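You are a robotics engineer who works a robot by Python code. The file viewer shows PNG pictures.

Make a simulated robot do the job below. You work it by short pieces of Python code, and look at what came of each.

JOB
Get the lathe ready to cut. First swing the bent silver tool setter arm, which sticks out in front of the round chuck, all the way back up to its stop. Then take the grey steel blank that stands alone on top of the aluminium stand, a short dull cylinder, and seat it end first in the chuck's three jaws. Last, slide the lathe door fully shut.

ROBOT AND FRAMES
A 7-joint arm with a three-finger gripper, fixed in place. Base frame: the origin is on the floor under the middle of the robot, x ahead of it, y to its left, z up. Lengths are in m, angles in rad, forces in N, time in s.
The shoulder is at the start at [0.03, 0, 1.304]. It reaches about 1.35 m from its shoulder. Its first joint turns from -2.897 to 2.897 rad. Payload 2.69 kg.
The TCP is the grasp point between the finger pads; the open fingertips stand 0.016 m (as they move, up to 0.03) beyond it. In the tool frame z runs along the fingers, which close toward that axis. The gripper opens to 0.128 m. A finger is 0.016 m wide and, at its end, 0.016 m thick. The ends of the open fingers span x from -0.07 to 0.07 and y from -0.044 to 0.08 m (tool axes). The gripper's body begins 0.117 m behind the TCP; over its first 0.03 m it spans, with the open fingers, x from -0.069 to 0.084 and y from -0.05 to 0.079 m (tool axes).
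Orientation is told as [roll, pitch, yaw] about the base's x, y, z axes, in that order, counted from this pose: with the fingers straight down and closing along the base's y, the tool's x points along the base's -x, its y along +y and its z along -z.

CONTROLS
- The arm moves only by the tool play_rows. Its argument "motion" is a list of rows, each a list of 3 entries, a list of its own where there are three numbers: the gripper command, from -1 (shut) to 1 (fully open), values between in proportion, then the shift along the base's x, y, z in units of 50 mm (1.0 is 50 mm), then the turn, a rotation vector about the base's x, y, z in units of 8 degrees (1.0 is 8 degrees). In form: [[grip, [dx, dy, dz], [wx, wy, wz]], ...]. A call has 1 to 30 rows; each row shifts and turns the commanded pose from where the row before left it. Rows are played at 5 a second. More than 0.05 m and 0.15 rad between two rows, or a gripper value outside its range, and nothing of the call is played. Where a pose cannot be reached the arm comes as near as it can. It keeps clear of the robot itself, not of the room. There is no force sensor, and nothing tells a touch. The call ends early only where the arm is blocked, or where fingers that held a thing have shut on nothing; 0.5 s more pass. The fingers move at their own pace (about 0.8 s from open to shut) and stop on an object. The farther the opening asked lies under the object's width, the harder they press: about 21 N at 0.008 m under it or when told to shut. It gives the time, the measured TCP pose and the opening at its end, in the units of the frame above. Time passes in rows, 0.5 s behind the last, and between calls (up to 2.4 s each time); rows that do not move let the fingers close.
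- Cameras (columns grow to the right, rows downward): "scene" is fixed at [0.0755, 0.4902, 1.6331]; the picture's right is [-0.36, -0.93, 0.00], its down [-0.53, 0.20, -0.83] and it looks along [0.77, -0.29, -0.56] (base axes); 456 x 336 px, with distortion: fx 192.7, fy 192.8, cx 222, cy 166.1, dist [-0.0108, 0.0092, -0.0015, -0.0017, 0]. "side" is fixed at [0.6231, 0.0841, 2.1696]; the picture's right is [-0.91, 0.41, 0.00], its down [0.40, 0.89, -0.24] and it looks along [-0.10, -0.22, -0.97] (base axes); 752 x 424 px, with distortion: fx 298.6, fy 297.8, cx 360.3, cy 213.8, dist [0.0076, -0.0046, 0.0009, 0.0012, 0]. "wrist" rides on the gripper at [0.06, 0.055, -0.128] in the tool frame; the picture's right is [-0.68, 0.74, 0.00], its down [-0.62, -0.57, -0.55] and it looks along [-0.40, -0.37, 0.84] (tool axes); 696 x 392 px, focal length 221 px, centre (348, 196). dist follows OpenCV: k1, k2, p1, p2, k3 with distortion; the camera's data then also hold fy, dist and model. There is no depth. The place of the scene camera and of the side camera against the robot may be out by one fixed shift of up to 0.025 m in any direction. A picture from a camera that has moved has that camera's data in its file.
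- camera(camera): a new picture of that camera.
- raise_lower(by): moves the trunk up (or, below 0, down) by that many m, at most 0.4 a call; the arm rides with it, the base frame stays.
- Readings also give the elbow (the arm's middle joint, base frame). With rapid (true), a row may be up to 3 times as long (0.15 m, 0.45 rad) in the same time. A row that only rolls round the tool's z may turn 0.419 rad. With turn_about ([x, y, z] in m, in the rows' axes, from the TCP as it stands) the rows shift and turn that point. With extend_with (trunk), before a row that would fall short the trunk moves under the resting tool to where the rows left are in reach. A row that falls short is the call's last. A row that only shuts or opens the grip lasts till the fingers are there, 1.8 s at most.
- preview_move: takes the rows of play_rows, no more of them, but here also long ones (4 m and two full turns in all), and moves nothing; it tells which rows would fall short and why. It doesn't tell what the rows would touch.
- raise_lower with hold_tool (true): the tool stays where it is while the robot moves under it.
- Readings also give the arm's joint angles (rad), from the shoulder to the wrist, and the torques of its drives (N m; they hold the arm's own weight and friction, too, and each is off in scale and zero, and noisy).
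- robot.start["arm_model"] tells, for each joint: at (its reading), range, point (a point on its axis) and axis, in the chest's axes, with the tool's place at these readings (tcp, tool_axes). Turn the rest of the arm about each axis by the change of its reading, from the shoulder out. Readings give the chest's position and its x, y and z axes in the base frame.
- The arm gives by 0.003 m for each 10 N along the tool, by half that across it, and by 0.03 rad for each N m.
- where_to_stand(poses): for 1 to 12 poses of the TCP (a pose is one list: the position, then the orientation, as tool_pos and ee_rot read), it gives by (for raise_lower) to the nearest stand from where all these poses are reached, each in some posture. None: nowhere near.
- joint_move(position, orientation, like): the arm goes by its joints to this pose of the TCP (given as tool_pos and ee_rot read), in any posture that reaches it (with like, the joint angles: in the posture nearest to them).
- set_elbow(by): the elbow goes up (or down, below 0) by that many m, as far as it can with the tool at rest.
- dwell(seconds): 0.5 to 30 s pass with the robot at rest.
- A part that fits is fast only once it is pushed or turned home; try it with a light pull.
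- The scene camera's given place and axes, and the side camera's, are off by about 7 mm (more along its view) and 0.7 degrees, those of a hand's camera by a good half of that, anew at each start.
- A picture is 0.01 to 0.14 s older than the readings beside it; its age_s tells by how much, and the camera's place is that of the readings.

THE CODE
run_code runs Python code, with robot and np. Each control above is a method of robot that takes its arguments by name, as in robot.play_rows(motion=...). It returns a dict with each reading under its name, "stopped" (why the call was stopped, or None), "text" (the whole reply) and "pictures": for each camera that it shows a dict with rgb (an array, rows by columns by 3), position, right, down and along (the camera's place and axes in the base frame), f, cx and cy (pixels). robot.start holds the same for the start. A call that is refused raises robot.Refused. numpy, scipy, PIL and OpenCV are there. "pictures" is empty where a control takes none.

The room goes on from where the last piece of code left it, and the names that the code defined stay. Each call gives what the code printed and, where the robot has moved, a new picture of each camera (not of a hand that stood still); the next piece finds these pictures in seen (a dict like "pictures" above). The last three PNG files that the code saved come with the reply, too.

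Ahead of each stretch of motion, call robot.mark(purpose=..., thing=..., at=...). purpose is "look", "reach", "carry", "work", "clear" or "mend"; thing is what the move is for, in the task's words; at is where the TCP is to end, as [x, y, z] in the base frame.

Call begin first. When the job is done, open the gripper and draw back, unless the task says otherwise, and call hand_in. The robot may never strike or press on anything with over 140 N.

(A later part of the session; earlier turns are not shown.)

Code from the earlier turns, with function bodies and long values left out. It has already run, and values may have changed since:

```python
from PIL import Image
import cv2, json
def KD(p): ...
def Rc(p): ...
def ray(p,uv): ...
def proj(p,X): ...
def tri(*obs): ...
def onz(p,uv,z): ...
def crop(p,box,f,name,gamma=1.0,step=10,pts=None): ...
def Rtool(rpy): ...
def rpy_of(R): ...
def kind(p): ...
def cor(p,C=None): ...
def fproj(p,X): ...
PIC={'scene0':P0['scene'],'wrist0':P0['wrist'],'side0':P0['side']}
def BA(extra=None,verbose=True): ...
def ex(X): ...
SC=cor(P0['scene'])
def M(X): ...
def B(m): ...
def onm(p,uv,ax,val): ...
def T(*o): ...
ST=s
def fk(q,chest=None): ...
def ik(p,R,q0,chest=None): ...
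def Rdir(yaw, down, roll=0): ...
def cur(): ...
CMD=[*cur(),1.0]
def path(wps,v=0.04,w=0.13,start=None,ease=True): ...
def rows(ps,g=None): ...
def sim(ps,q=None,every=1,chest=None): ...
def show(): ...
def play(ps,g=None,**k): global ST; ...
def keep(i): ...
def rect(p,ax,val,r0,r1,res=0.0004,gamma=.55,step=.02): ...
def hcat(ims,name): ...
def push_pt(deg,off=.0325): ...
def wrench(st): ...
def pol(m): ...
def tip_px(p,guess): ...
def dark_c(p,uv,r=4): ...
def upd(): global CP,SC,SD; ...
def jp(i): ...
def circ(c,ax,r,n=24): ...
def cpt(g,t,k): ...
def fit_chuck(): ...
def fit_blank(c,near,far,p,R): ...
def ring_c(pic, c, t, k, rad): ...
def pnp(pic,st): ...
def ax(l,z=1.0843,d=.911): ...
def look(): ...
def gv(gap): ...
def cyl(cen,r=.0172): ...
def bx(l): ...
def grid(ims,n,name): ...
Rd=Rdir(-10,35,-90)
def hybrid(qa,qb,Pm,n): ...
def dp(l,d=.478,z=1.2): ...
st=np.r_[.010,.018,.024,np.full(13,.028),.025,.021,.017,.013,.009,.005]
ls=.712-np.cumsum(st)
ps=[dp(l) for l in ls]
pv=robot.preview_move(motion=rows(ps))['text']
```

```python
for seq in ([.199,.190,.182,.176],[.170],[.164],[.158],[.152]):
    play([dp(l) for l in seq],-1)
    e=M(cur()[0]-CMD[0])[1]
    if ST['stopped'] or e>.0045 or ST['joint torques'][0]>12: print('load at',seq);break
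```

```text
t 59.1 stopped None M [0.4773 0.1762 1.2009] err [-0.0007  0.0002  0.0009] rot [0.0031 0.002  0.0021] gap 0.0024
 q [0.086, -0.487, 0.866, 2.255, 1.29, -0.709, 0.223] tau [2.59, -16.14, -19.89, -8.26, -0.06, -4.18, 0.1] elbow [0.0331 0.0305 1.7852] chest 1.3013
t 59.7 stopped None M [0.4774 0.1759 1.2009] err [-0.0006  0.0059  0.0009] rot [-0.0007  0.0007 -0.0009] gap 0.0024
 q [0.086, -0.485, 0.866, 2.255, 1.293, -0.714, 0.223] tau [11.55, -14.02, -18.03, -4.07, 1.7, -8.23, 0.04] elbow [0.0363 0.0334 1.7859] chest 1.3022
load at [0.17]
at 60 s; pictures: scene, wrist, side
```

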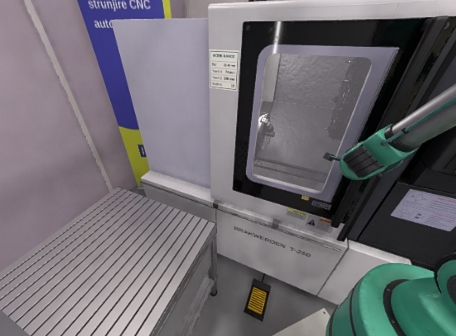

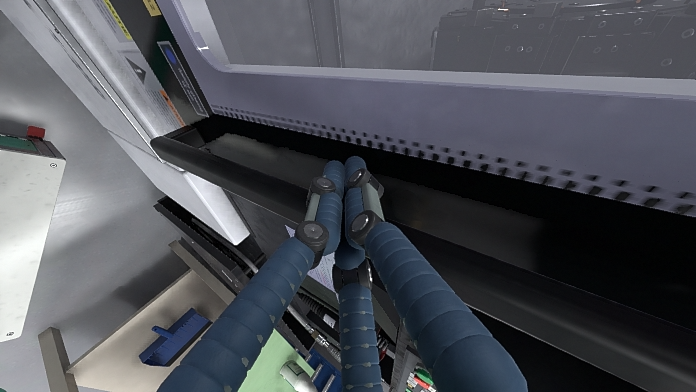

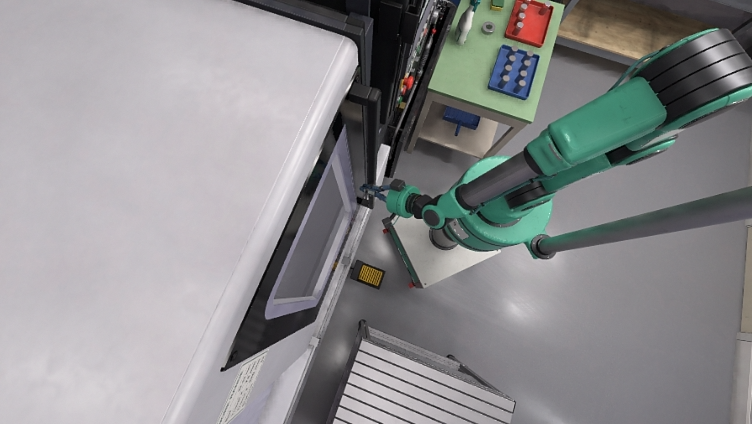

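```python
keep(26)
play([dp(.165)],-1)
sc_=robot.camera(camera='scene')['pictures']['scene'];sd_=robot.camera(camera='side')['pictures']['side']
crop(sd_,(240,0,420,130),7,'a.png',.45)
crop(sc_,(290,170,400,270),10,'b.png',.45)
crop(sc_,(230,80,310,170),10,'c.png',.8)
```

```text
t 60.1 stopped None M [0.4775 0.1757 1.2009] err [-0.0005  0.0107  0.0009] rot [-0.0054 -0.0008 -0.0069] gap 0.0024
 q [0.087, -0.485, 0.864, 2.257, 1.295, -0.716, 0.222] tau [20.33, -16.06, -17.01, -0.95, 2.72, -11.91, -0.07] elbow [0.0335 0.0313 1.7854] chest 1.3019
at 60 s; pictures: scene, wrist, side, a.png, b.png, c.png
```

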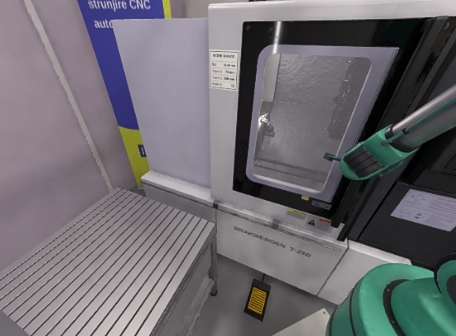

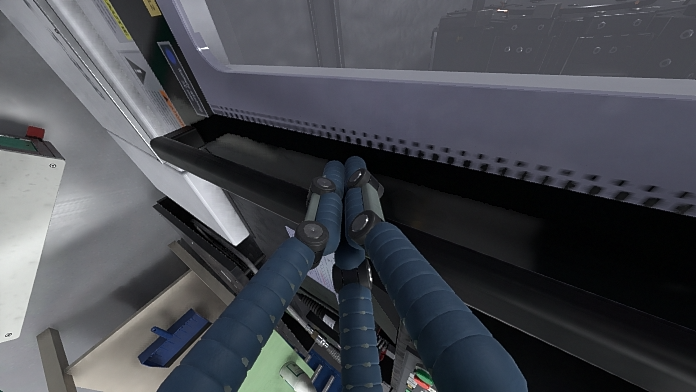

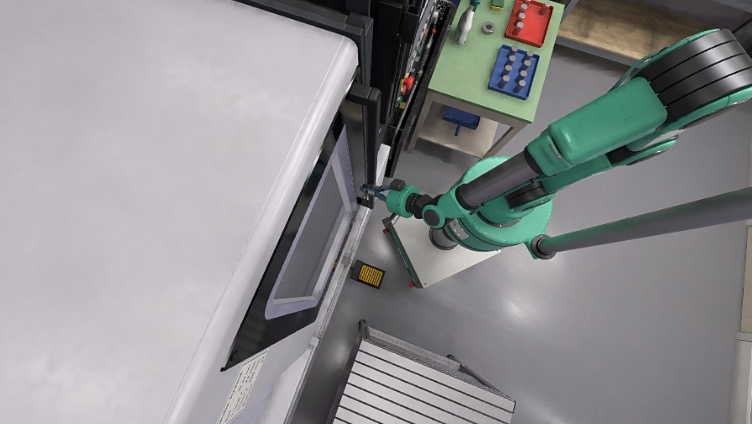

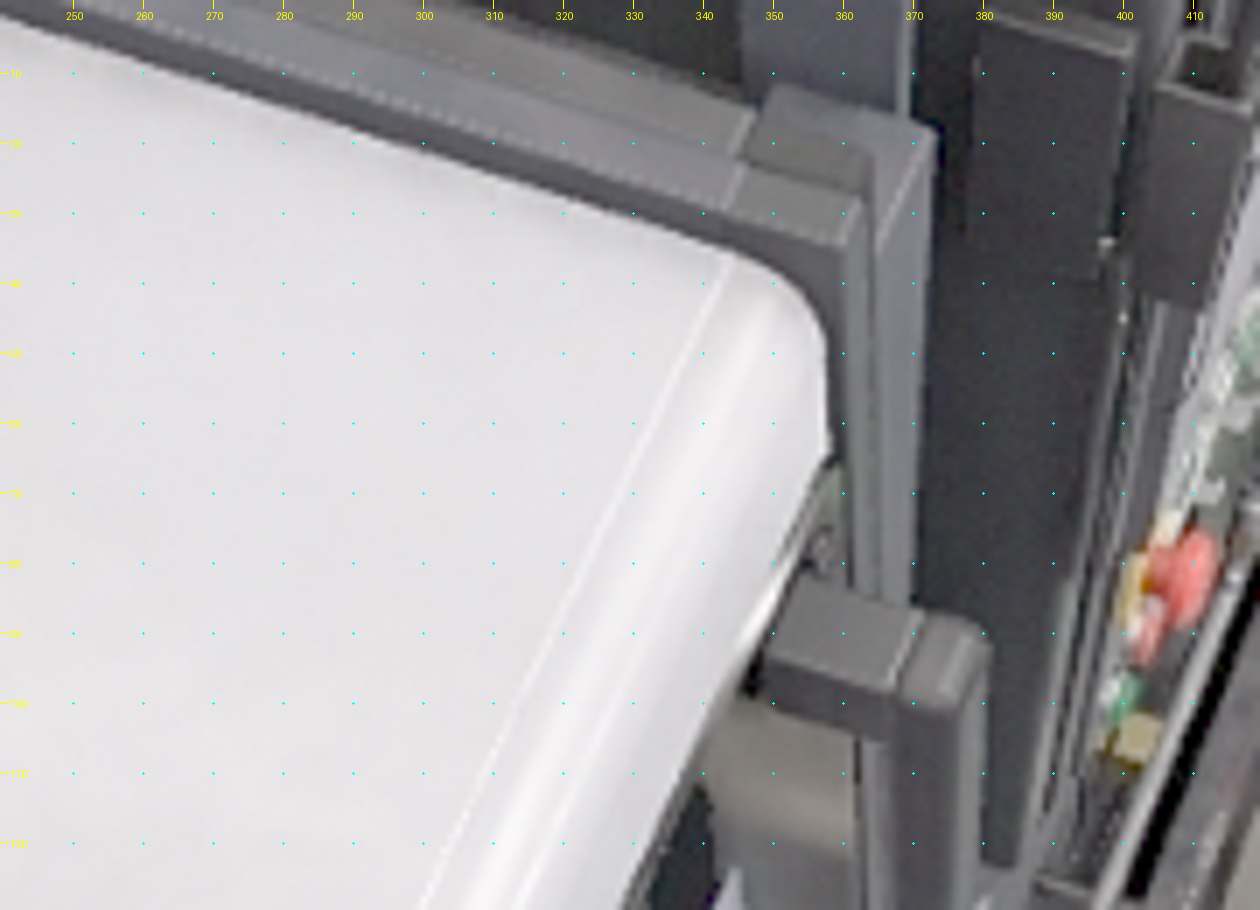

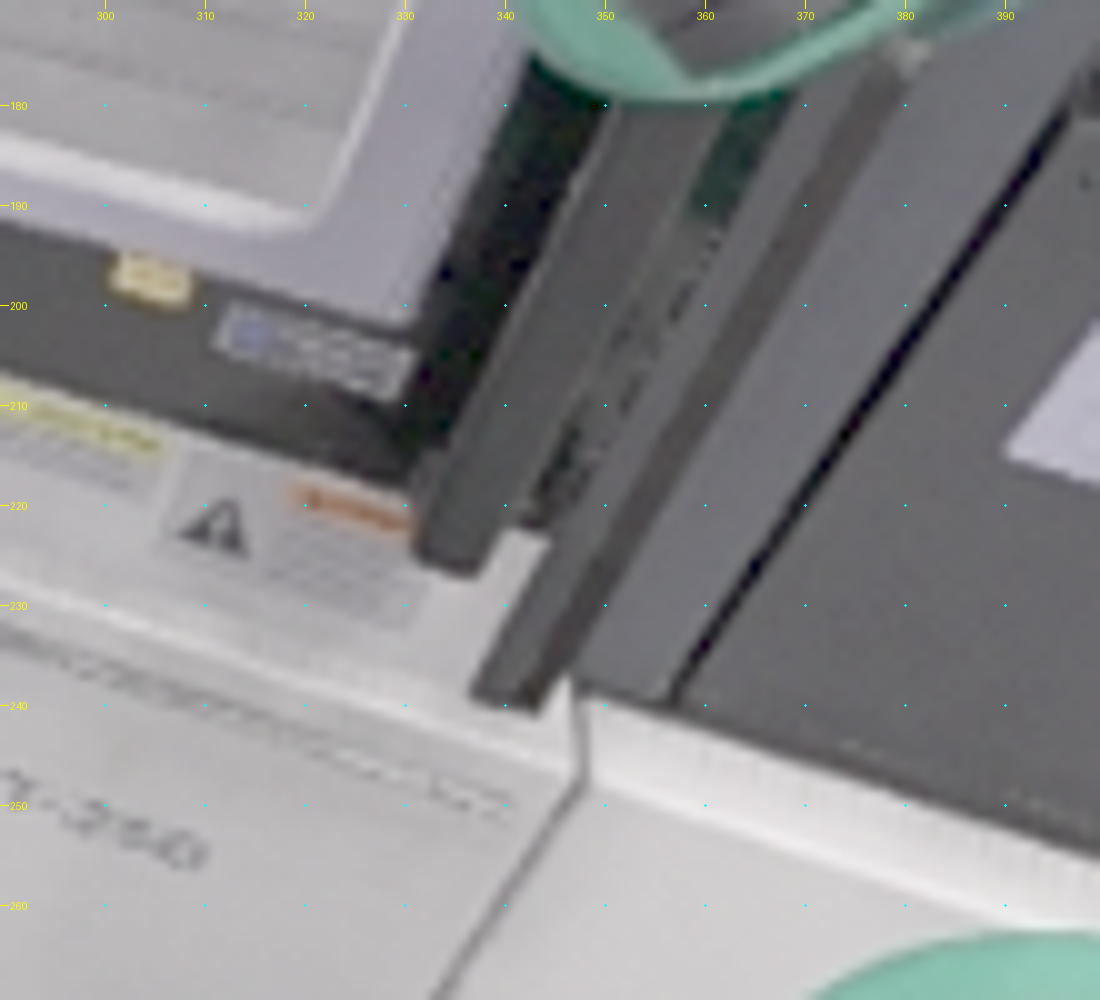

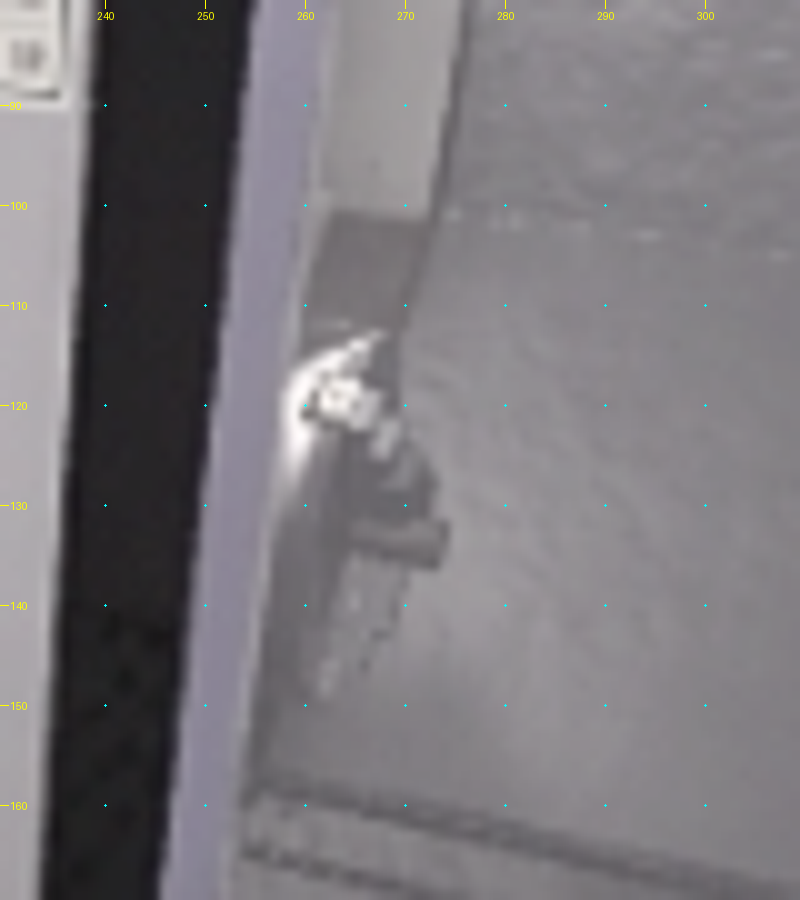

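```python
keep(27)
ps=[dp(.176),dp(.192,.476),dp(.214,.460,1.205),dp(.243,.435,1.214),dp(.273,.410,1.223),dp(.303,.385,1.232),dp(.333,.362,1.241),dp(.355,.346,1.247),dp(.365,.34,1.25)]
g=[-1,-1,-1,-.8,-.3,.2,.7,1,1]
pv=robot.preview_move(motion=rows(ps,g))['text'];print(pv)
if pv.startswith('every row'):
    robot.mark(purpose='clear',thing='lathe door',at=ps[-1][0].tolist())
    play(ps,g)
```

```text
every row is in reach
t 62.6 stopped None M [0.3388 0.3639 1.2516] err [-0.0012 -0.0011  0.0016] rot [ 0.0031  0.002  -0.0029] gap 0.1275
 q [-0.548, -0.311, 0.703, 2.133, 1.915, -1.049, 0.105] tau [-1.1, -18.89, -21.37, -10.25, -0.82, -1.65, 0.04] elbow [0.0371 0.0829 1.8001] chest 1.3031
at 63 s; pictures: scene, wrist, side
```

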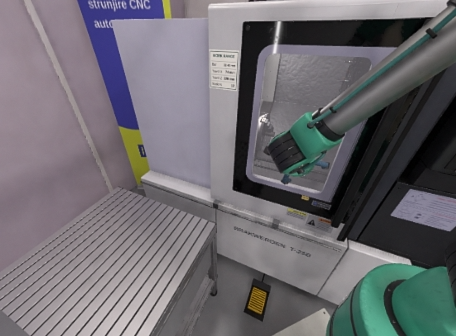

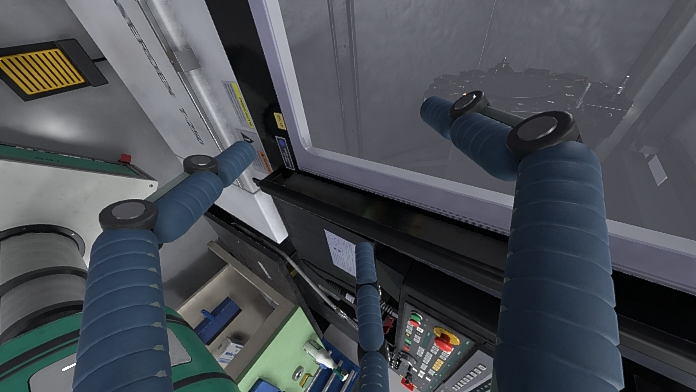

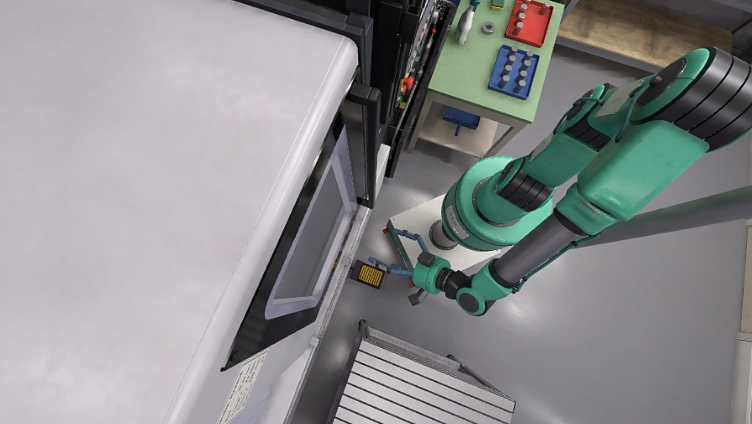

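```python
keep(28)
def g_(k,b): return PIC[k]['rgb'][b[1]:b[3],b[0]:b[2]].astype(np.float32).mean(2)
for b in [(290,5,385,125),(200,290,290,420)]:
    wm=np.eye(2,3,dtype=np.float32);print(cv2.findTransformECC(g_('side27',b),g_('side28',b),wm,cv2.MOTION_TRANSLATION)[1][:,2])
hcat([Image.fromarray(PIC[k]['rgb'][95:160,240:295]).resize((440,520),Image.BICUBIC) for k in ('scene23','scene27','scene28')],'a.png')
hcat([Image.fromarray(PIC[k]['rgb'][280:340,110:215]).resize((735,420),Image.BICUBIC) for k in ('side6','side23')],'b.png')
```

```text
[-0.055  -0.0104]
[ 0.0248 -0.0034]
at 63 s; pictures: a.png, b.png
```

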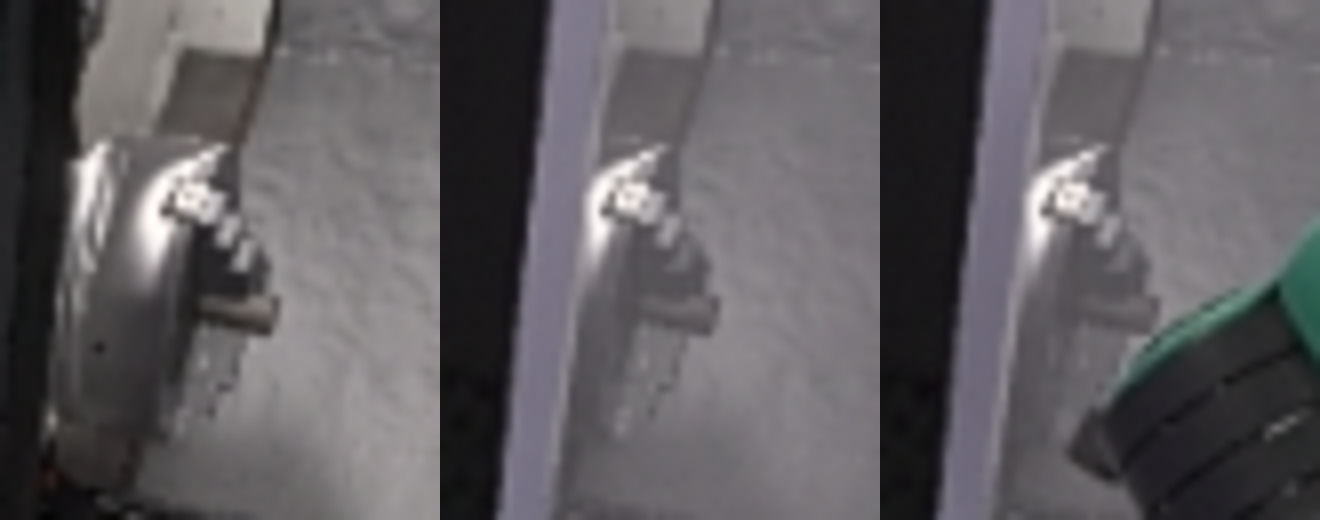

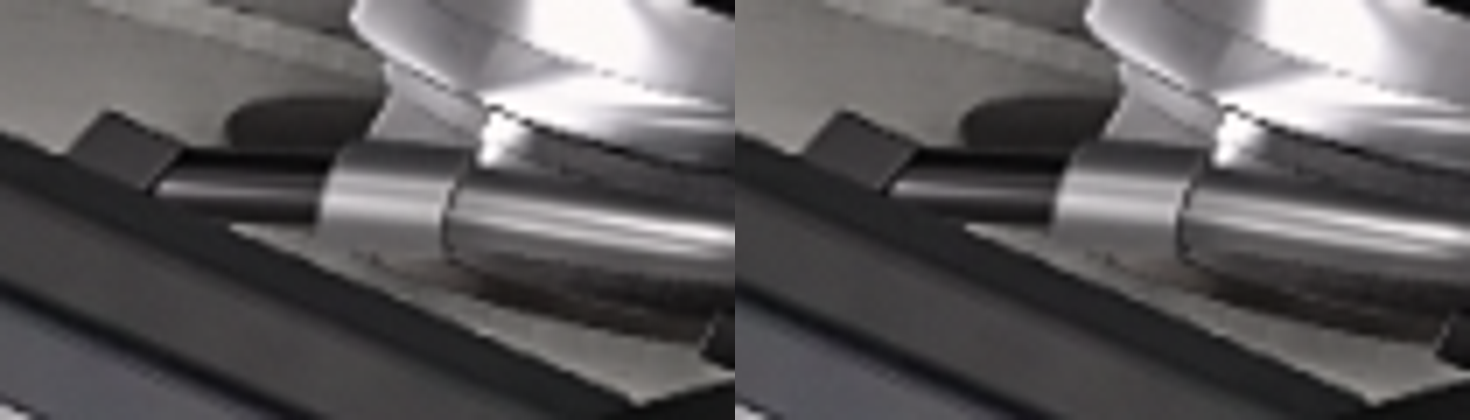

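Request:
hand_in()

```text
Handed in.
```

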